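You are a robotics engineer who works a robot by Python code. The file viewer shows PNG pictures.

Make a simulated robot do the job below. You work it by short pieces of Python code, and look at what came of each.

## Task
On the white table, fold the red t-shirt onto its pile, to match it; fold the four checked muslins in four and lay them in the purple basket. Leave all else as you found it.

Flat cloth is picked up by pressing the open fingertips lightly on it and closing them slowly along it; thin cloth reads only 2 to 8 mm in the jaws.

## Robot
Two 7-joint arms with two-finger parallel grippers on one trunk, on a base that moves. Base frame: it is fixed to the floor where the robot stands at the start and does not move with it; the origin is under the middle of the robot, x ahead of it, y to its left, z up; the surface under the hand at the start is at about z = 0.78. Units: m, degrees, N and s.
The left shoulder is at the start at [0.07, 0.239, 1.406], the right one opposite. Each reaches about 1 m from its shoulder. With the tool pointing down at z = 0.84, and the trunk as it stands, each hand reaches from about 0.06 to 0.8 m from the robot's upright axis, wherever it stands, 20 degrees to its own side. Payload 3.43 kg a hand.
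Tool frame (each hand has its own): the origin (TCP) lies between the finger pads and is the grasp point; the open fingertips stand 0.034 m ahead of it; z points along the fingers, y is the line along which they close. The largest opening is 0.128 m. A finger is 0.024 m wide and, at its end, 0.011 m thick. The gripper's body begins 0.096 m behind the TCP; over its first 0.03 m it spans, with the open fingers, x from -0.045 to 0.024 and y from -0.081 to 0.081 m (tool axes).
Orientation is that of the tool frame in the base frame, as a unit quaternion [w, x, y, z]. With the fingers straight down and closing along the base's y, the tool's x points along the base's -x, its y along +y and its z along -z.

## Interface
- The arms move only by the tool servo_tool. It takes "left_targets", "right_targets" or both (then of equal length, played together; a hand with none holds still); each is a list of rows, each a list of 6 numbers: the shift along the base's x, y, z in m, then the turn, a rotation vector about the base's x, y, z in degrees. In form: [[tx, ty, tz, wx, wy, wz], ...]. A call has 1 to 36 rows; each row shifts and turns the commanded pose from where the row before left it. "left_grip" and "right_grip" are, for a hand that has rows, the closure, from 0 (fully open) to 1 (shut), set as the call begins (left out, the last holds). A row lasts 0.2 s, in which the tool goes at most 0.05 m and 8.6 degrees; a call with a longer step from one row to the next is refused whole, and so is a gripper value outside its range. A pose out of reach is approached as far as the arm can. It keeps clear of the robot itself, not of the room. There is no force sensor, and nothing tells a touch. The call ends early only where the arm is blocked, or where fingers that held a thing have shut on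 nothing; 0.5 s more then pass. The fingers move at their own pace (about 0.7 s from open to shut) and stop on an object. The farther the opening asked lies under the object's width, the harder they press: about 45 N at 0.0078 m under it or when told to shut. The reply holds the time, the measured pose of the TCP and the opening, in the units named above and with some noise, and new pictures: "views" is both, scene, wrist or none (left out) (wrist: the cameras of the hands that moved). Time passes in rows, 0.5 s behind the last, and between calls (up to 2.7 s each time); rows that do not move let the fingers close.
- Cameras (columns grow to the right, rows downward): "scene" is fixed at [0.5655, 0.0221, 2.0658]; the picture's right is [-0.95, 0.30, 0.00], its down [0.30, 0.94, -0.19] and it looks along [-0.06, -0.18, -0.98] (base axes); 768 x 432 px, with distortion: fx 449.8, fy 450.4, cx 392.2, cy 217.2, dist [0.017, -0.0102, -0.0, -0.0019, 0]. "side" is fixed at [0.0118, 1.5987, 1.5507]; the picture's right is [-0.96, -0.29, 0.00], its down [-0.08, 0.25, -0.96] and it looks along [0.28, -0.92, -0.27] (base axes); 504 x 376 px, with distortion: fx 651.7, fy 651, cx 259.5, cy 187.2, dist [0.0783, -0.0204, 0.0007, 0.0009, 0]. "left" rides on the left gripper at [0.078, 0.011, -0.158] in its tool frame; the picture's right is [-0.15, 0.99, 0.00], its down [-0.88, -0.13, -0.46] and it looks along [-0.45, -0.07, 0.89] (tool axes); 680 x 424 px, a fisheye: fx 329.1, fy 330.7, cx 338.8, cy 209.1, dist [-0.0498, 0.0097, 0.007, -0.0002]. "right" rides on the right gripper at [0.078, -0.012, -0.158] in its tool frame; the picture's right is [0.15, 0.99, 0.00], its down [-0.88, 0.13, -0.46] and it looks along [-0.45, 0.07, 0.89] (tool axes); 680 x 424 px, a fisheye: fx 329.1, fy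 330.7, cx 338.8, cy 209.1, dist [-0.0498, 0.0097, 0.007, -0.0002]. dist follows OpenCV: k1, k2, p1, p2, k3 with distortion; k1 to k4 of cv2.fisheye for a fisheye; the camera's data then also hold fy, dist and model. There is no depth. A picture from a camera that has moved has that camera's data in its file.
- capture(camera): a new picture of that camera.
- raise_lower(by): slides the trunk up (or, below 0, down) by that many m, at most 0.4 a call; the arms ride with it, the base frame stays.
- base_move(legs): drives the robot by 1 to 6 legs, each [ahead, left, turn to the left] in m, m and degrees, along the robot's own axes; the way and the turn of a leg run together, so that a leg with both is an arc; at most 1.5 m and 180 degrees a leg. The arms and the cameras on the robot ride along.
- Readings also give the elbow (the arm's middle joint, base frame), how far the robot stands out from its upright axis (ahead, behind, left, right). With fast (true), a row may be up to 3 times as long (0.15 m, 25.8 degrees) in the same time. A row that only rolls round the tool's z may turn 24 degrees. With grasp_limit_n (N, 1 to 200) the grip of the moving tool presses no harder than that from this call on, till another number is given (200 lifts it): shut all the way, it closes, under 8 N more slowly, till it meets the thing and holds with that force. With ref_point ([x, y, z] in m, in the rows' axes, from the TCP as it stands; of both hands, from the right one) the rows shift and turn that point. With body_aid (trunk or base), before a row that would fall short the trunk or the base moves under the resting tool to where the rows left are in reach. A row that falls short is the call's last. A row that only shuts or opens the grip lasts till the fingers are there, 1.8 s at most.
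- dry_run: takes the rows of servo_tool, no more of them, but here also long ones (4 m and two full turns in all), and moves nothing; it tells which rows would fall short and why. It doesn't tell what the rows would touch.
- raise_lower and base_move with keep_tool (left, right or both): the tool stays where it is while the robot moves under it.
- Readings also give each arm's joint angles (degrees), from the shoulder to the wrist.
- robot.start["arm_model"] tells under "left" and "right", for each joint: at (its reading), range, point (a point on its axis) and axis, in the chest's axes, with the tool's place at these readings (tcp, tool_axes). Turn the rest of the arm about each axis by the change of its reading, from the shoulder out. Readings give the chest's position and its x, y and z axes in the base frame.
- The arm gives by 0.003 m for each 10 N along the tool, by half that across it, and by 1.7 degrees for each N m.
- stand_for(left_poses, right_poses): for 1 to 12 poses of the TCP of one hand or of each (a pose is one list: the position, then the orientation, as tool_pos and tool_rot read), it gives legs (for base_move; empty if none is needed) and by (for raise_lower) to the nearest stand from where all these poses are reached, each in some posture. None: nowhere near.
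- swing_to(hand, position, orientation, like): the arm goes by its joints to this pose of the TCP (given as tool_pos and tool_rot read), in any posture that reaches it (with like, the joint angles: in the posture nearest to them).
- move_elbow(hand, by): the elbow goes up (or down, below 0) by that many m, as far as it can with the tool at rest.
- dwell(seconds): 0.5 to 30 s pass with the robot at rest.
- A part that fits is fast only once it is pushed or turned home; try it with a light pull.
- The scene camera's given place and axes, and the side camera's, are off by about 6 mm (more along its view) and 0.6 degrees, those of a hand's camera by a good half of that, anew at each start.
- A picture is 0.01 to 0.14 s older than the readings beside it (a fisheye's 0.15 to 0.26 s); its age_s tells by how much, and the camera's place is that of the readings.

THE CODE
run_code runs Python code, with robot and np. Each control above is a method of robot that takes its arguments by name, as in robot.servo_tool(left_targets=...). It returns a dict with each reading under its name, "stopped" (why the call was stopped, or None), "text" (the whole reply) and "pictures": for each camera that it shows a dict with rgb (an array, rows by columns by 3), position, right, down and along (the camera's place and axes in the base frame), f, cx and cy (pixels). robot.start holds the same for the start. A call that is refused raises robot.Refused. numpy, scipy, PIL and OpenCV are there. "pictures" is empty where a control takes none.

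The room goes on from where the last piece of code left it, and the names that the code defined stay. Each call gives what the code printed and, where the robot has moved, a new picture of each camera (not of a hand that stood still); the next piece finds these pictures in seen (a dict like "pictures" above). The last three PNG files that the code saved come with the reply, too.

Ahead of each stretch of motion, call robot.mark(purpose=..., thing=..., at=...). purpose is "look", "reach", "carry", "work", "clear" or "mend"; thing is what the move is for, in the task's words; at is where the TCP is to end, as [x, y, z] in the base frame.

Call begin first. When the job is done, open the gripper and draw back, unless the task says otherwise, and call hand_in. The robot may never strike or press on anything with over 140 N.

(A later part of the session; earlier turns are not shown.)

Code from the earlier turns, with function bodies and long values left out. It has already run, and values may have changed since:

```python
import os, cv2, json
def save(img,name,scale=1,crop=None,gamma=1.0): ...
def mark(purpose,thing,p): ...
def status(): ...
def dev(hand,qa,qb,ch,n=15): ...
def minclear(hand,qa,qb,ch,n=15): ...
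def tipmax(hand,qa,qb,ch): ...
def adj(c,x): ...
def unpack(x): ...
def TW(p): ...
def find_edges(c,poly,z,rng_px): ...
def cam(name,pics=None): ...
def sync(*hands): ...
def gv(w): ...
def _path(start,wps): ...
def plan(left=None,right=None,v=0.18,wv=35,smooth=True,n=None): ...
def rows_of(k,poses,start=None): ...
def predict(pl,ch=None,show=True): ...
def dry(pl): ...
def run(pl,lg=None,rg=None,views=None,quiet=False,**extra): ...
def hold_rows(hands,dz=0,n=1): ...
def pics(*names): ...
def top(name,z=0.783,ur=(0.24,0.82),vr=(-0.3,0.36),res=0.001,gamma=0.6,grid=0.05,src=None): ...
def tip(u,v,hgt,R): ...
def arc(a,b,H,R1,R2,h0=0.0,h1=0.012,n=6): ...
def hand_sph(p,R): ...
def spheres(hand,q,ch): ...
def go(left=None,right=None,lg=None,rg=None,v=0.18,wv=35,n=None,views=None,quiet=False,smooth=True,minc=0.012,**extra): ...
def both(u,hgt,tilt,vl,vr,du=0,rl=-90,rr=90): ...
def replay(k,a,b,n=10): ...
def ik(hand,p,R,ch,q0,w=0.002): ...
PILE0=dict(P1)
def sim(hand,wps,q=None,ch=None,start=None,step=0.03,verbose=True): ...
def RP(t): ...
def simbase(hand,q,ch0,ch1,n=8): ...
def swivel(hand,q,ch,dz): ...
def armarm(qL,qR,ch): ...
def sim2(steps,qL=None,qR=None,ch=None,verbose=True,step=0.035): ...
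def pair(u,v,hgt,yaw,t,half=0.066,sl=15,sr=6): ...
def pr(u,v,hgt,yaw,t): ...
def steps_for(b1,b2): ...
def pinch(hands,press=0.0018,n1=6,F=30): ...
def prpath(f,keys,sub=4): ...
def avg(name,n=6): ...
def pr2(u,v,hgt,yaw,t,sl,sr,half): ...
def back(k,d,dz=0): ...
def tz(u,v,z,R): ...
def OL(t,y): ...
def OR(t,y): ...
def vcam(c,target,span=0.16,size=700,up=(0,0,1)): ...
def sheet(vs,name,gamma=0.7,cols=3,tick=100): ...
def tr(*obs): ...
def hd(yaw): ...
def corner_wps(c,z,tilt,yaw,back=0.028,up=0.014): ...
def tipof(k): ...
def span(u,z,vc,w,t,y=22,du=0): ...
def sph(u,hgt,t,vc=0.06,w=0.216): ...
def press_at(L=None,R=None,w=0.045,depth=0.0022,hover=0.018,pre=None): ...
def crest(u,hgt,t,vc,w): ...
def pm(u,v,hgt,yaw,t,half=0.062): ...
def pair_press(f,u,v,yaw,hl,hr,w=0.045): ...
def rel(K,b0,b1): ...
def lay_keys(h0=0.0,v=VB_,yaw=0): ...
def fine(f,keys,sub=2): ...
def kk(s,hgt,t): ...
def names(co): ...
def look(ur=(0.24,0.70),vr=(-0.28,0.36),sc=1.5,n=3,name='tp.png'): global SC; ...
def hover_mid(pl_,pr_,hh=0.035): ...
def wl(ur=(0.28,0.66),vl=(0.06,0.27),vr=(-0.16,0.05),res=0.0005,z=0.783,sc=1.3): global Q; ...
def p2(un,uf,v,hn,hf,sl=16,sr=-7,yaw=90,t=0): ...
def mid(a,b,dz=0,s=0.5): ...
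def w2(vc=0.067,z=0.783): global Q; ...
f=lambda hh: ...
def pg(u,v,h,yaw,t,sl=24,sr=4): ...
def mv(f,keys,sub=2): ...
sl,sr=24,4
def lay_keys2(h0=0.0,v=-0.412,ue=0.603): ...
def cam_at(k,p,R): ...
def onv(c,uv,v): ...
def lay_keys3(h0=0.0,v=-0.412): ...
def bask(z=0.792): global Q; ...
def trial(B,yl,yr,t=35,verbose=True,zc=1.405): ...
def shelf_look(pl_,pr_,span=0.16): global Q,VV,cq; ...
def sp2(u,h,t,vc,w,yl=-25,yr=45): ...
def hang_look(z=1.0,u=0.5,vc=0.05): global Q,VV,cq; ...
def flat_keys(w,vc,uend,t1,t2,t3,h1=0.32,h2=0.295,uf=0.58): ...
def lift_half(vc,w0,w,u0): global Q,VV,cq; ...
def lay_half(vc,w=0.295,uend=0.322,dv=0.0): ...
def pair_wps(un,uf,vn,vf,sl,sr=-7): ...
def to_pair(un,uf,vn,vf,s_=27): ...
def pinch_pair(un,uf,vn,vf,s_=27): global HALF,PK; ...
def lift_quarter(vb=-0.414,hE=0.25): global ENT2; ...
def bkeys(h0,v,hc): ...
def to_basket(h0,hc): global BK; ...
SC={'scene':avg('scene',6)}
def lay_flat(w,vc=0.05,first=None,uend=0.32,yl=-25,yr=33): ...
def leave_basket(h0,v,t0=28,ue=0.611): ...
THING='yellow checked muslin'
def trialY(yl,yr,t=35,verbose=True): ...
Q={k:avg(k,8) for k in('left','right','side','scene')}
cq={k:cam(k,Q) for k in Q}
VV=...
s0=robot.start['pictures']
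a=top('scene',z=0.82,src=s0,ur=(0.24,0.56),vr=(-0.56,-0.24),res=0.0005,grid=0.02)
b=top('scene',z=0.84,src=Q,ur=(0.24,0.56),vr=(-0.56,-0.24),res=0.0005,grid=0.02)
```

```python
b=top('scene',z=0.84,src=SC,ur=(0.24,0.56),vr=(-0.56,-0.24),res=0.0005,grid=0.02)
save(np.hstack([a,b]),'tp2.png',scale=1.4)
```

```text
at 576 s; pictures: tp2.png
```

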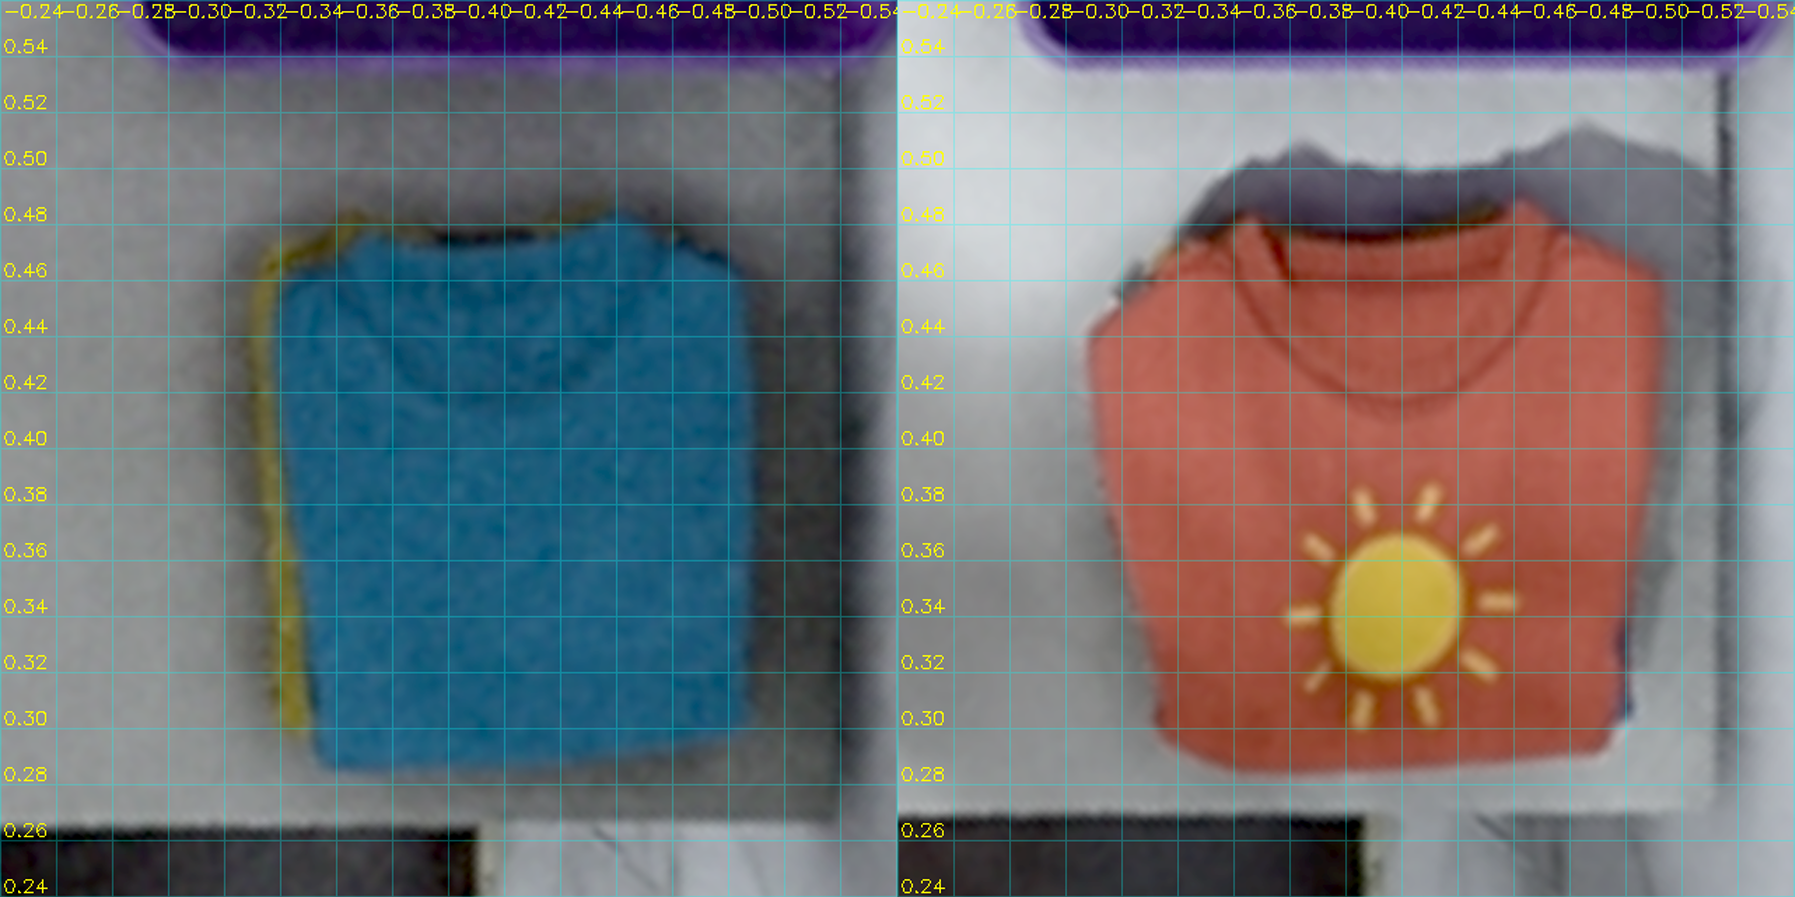

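```python
cS=cam('scene',SC)
V4=[vcam(cS,(0.39,-0.41,0.83),0.30,700,up=(1,0,0)),VV[0],VV[2]]
sheet(V4,'v4.png',cols=3,gamma=0.5)
import traceback
print(PILE0.keys())
```

```text
dict_keys(['scene', 'right', 'left', 'side'])
at 576 s; pictures: none, as the robot has not moved
```

View /workdir/runs/start0/v4.png

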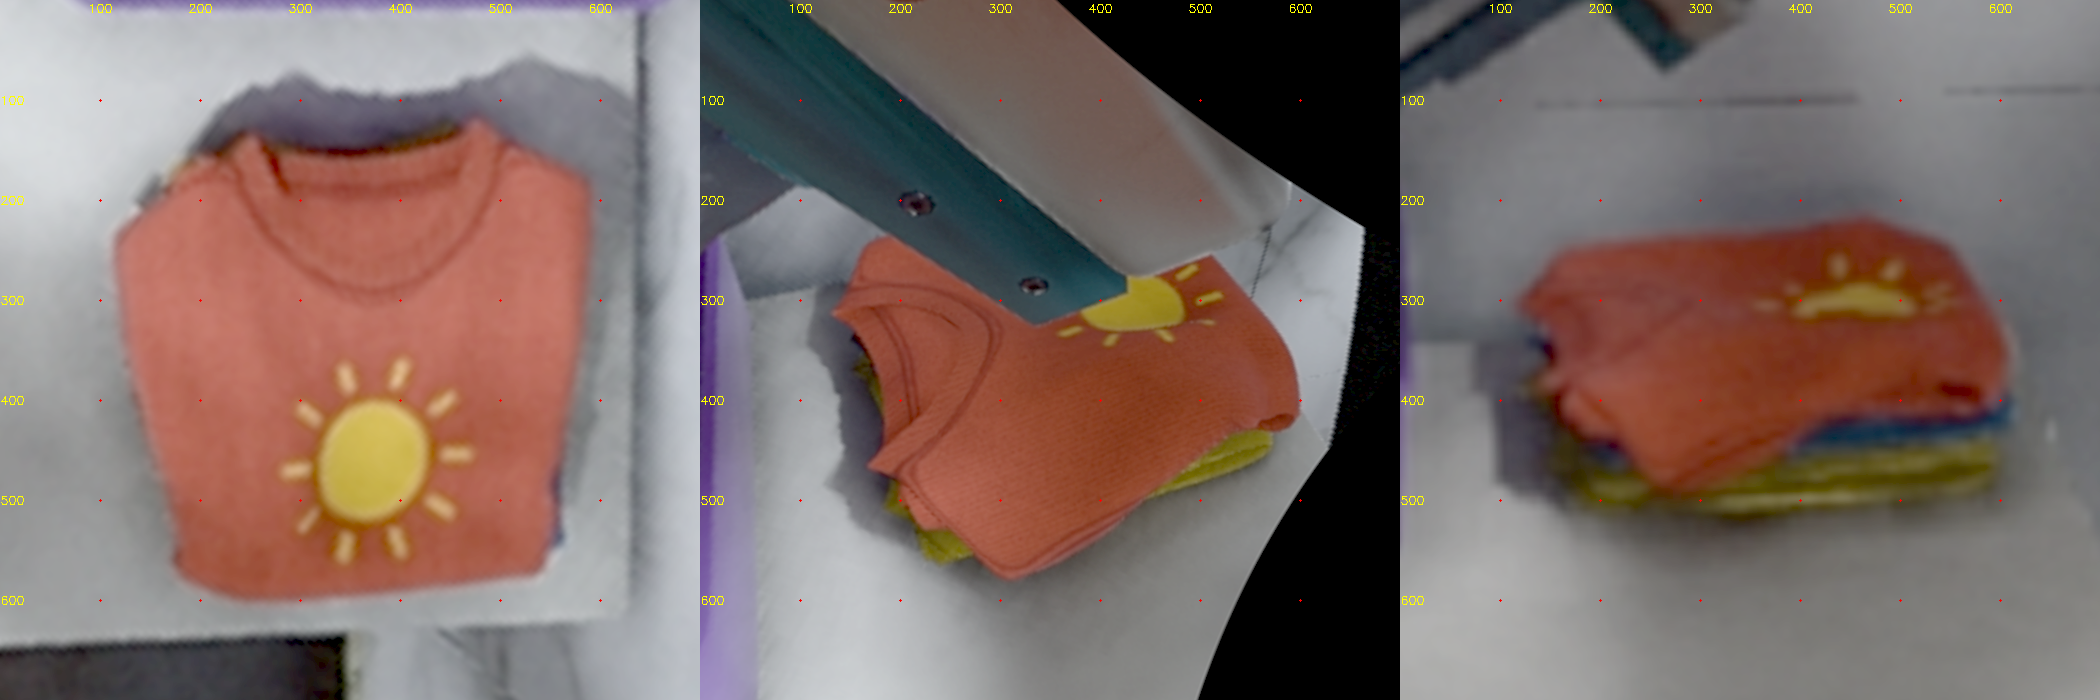

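```python
print('sun',tr((V4[0],(373,460)),(V4[2],(455,300))))
print('ray L',tr((V4[0],(296,470)),(V4[1],(465,335))))
print('ray UL',tr((V4[0],(308,413)),(V4[1],(410,340))))
print('ray U',tr((V4[0],(346,378)),(V4[1],(370,333))))
print('ray R',tr((V4[0],(457,454)),(V4[2],(438,266))))
print('ray R2',tr((V4[0],(441,507)),(V4[2],(493,269))))
print('collar L',tr((V4[0],(245,132)),(V4[1],(168,466))))
print('collar R',tr((V4[0],(480,122)),(V4[1],(132,311))))
print('shoulder L',tr((V4[0],(116,240)),(V4[1],(310,578))), tr((V4[0],(116,240)),(V4[2],(262,488))))
print('corner near L',tr((V4[0],(178,565)),(V4[1],(590,425))))
# the pile at the start, from the side
c0=cam('side',PILE0); c00=cam('side',s0)
sheet([vcam(c00,(0.39,-0.41,0.82),0.30,700),vcam(c0,(0.39,-0.41,0.82),0.30,700),VV[2]],'v5.png',cols=3,gamma=0.5)
```

```text
sun (array([ 0.3436, -0.4185,  0.8381]), [0.0003, 0.0003])
ray L (array([ 0.3432, -0.383 ,  0.853 ]), [0.001, 0.001])
ray UL (array([ 0.3674, -0.3882,  0.8521]), [0.0011, 0.0011])
ray U (array([ 0.3804, -0.406 ,  0.843 ]), [0.0009, 0.0009])
ray R (array([ 0.3462, -0.4548,  0.8407]), [0.001, 0.001])
ray R2 (array([ 0.3232, -0.4477,  0.841 ]), [0.0007, 0.0007])
collar L (array([ 0.483 , -0.3641,  0.8369]), [0.001, 0.001])
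collar R (array([ 0.4878, -0.4659,  0.8329]), [0.0006, 0.0006])
shoulder L (array([ 0.4373, -0.3117,  0.8134]), [0.0002, 0.0002]) (array([ 0.4358, -0.3134,  0.7979]), [0.0004, 0.0004])
corner near L (array([ 0.2996, -0.3363,  0.8275]), [0.0013, 0.0013])
at 576 s; pictures: none, as the robot has not moved
```

```python
ks=[(0.56,-0.408,0.19,0,50,sl,sr),(0.50,-0.385,0.235,0,50,sl,sr),(0.455,-0.34,0.27,0,48,sl,sr)]
q,w=sim2(mv(pg,ks,2),verbose=False); print({a_:b for a_,b in w.items() if b<0.07},q['left'].round(),q['right'].round()); assert min(w.values())>0.02
mark('clear',THING,pg(*ks[-1])[0][0])
go(**prpath(pg,ks,2),lg=0.08,rg=0.08,v=0.14)
status()
Q={k:avg(k,6) for k in('left','right','scene','side')}
save(np.hstack([Q['left']['rgb'],Q['right']['rgb']]),'lr.png',scale=1.4,gamma=0.5)
save(np.vstack([np.hstack([s0['scene']['rgb'],Q['scene']['rgb']]),np.hstack([cv2.resize(s0['side']['rgb'],(768,573)),cv2.resize(Q['side']['rgb'],(768,573))])]),'cmp.png',scale=1.25,gamma=0.7)
```

```text
{'lshelf': 0.059, 'rwall': 0.05, 'arms': 0.035, 'body': 0.022, '-err': 0.05} [  77.    9. -109.  117.   18.  -92.   37.] [ 14.   2.   0. 126.  13. -92.  78.]
left [ 0.432  -0.263   1.0734] err mm [ 0.1 -0.8  0.1] deg 0.3 w 0.0802 q [  77.    8. -109.  117.   18.  -92.   36.] elb [0.47 0.09 1.3 ]
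right [ 0.4297 -0.4027  1.0753] err mm [-0.1 -1.1  0.1] deg 0.2 w 0.0804 q [ 14.   3.   0. 126.  13. -92.  79.] elb [ 0.02 -0.31  1.  ]
t 578.0 base [ -0.078   0.01  -19.9  ] chest z 1.406
left [ 0.432  -0.263   1.0734] z [ 0.68 -0.41 -0.61] y [ 0.67 -0.    0.75] w 0.0802 q [  77.    8. -109.  117.   18.  -92.   36.] elb [0.47 0.09 1.3 ] {'shelf': 0.064}
right [ 0.4297 -0.4027  1.0753] z [ 0.74 -0.07 -0.67] y [ 0.67 -0.    0.74] w 0.0804 q [ 14.   3.   0. 126.  13. -92.  79.] elb [ 0.02 -0.31  1.  ] {}
at 578 s; pictures: scene, right, left, side, lr.png, cmp.png
```

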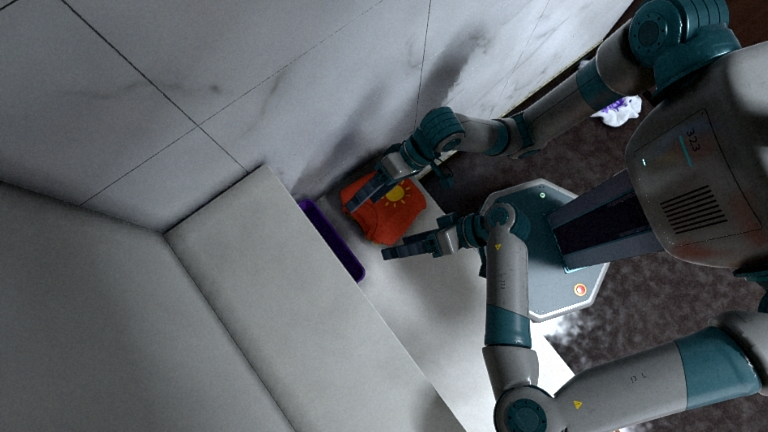

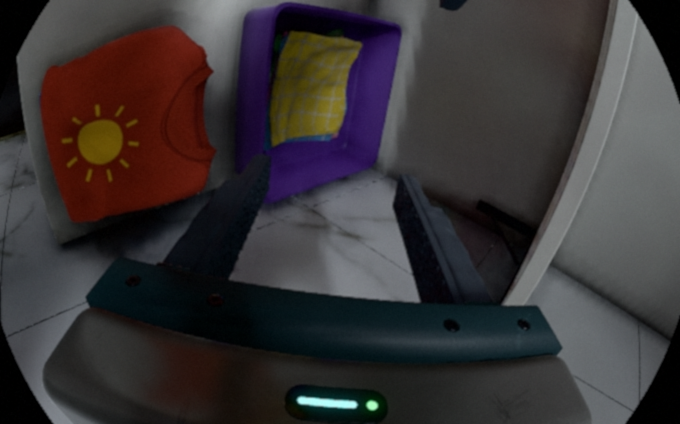

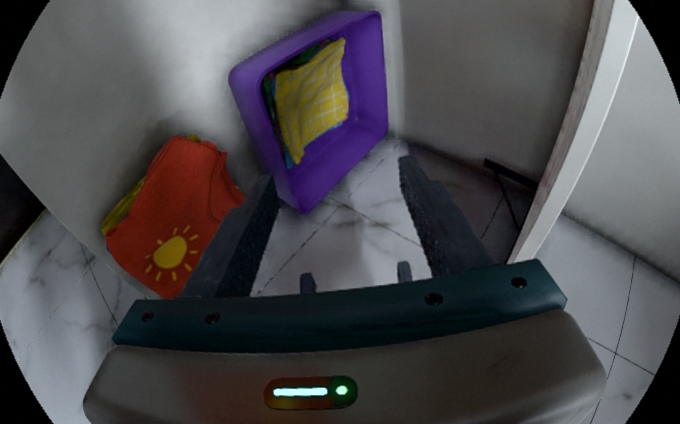

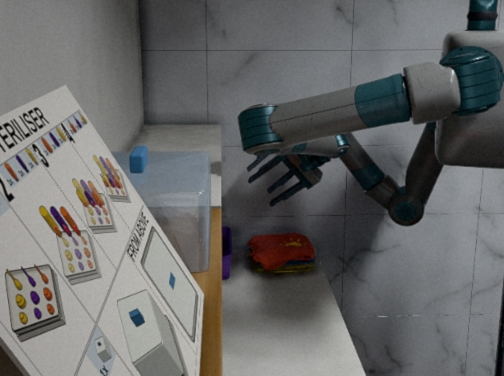

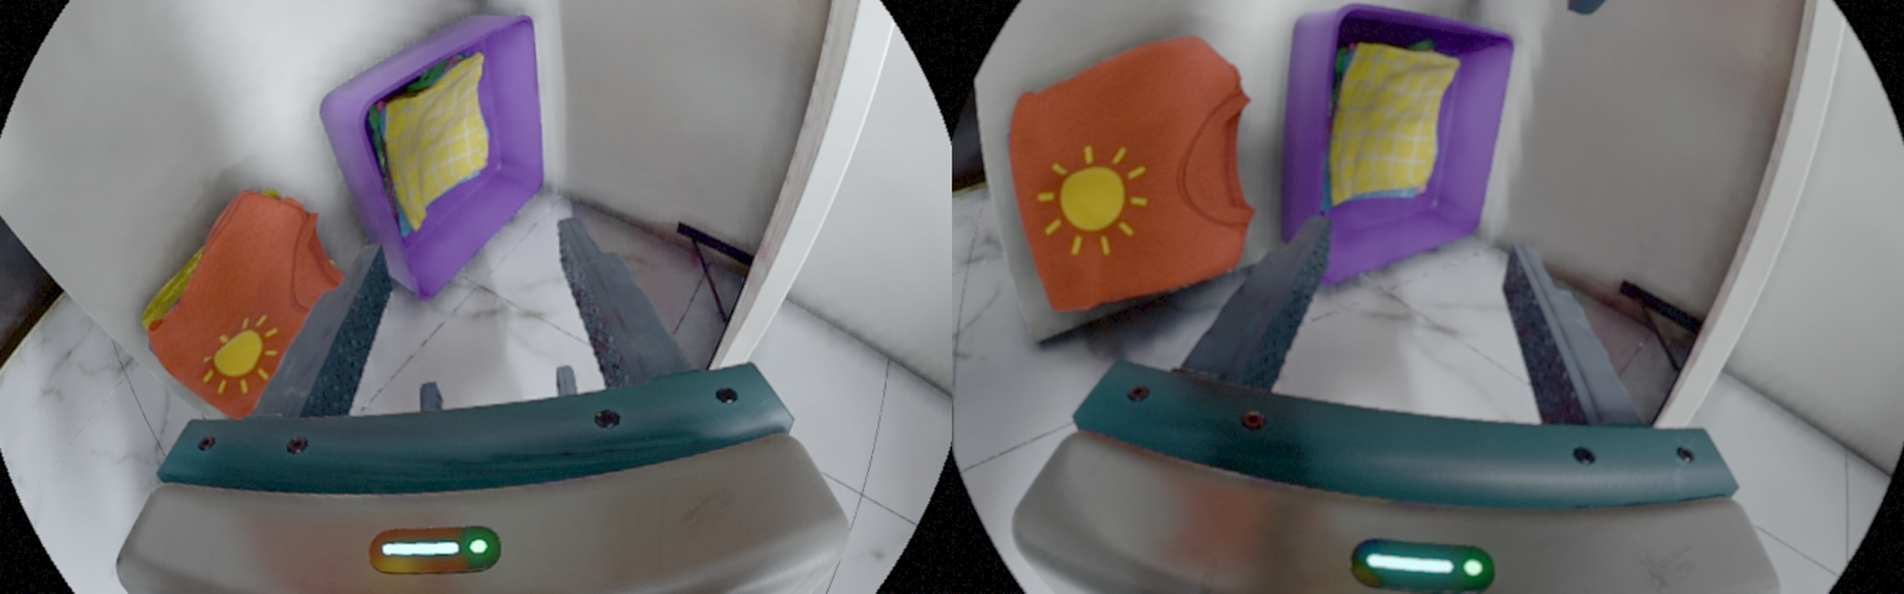

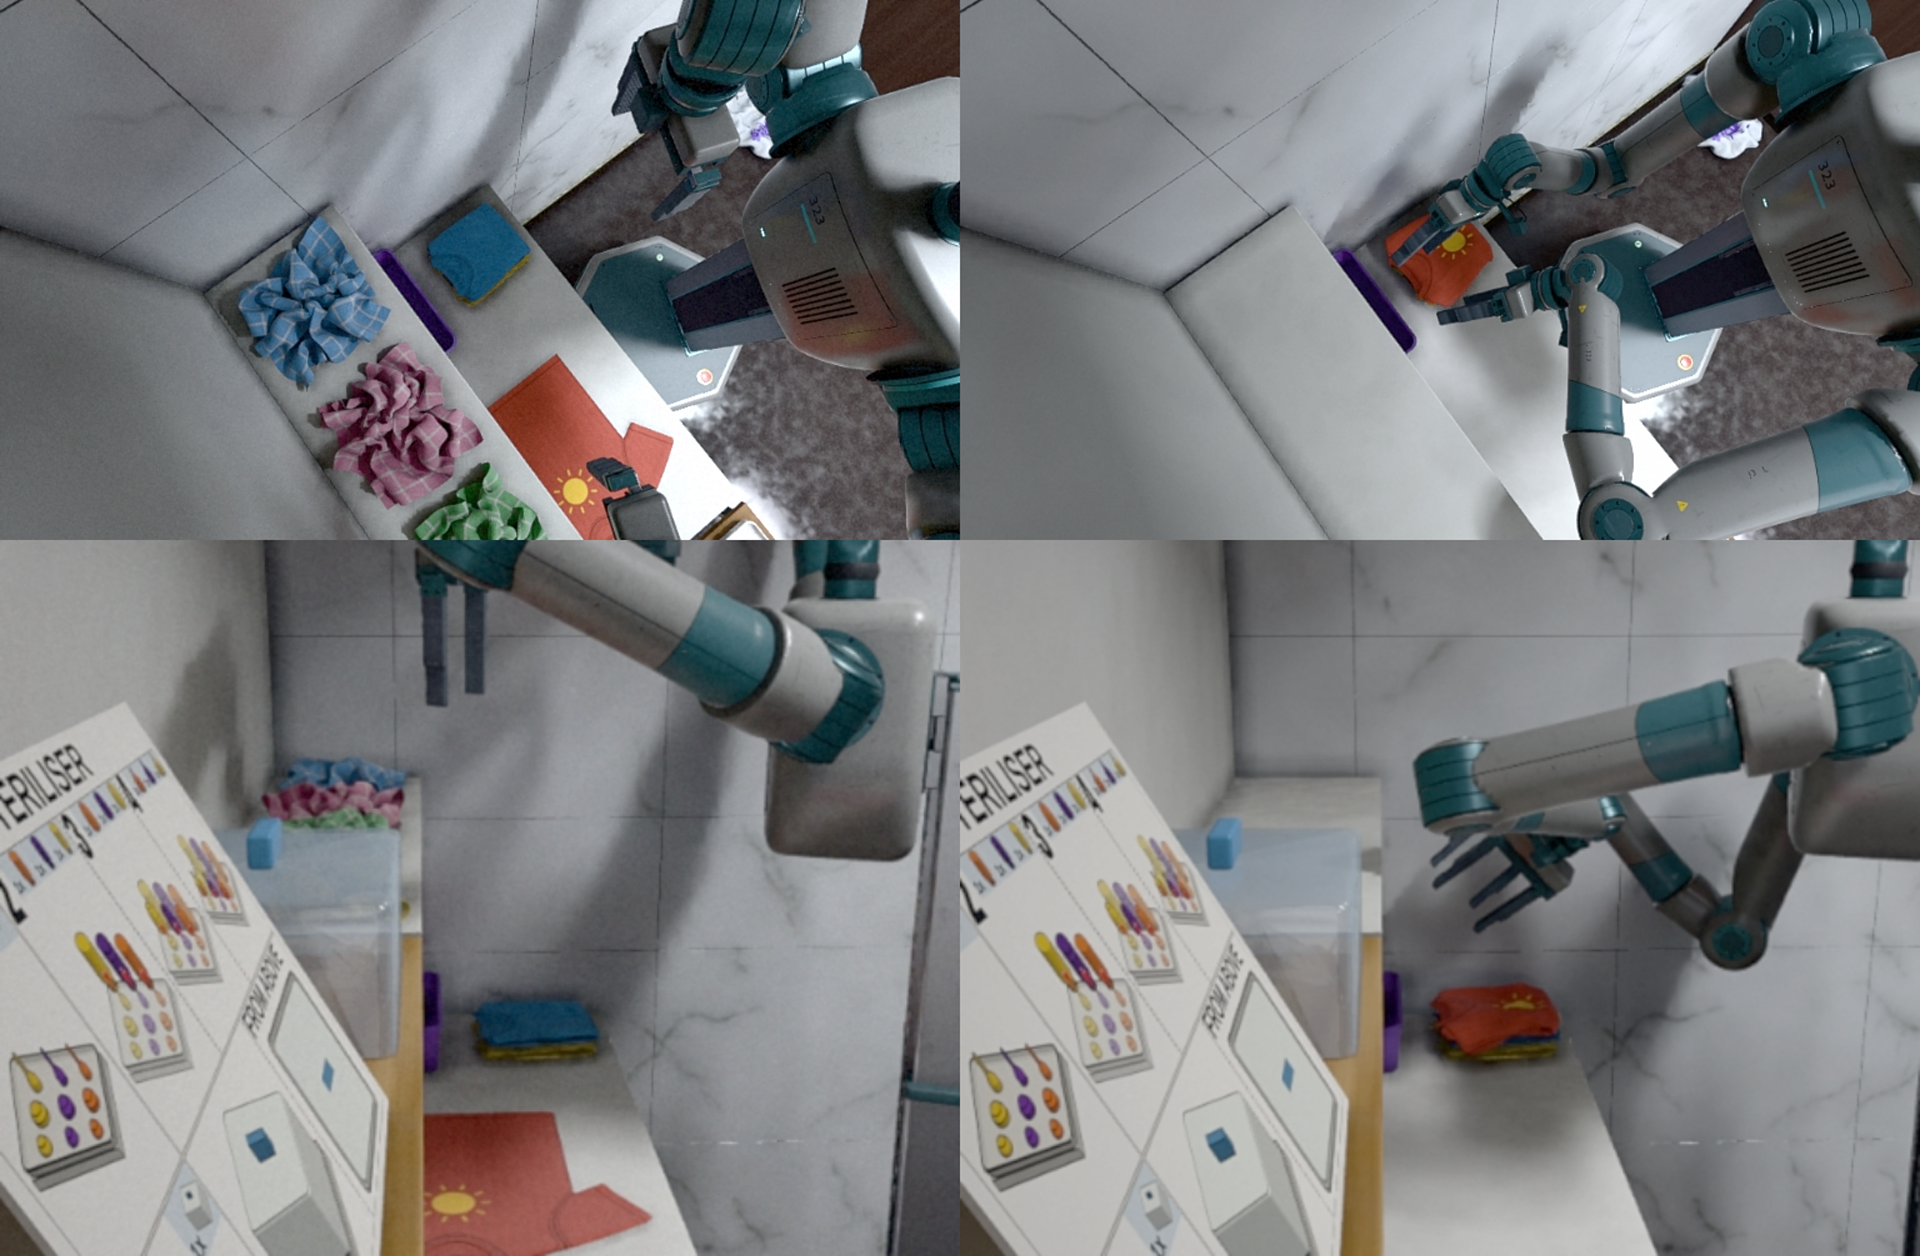

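Request:
hand_in()

```text
Handed in.
```

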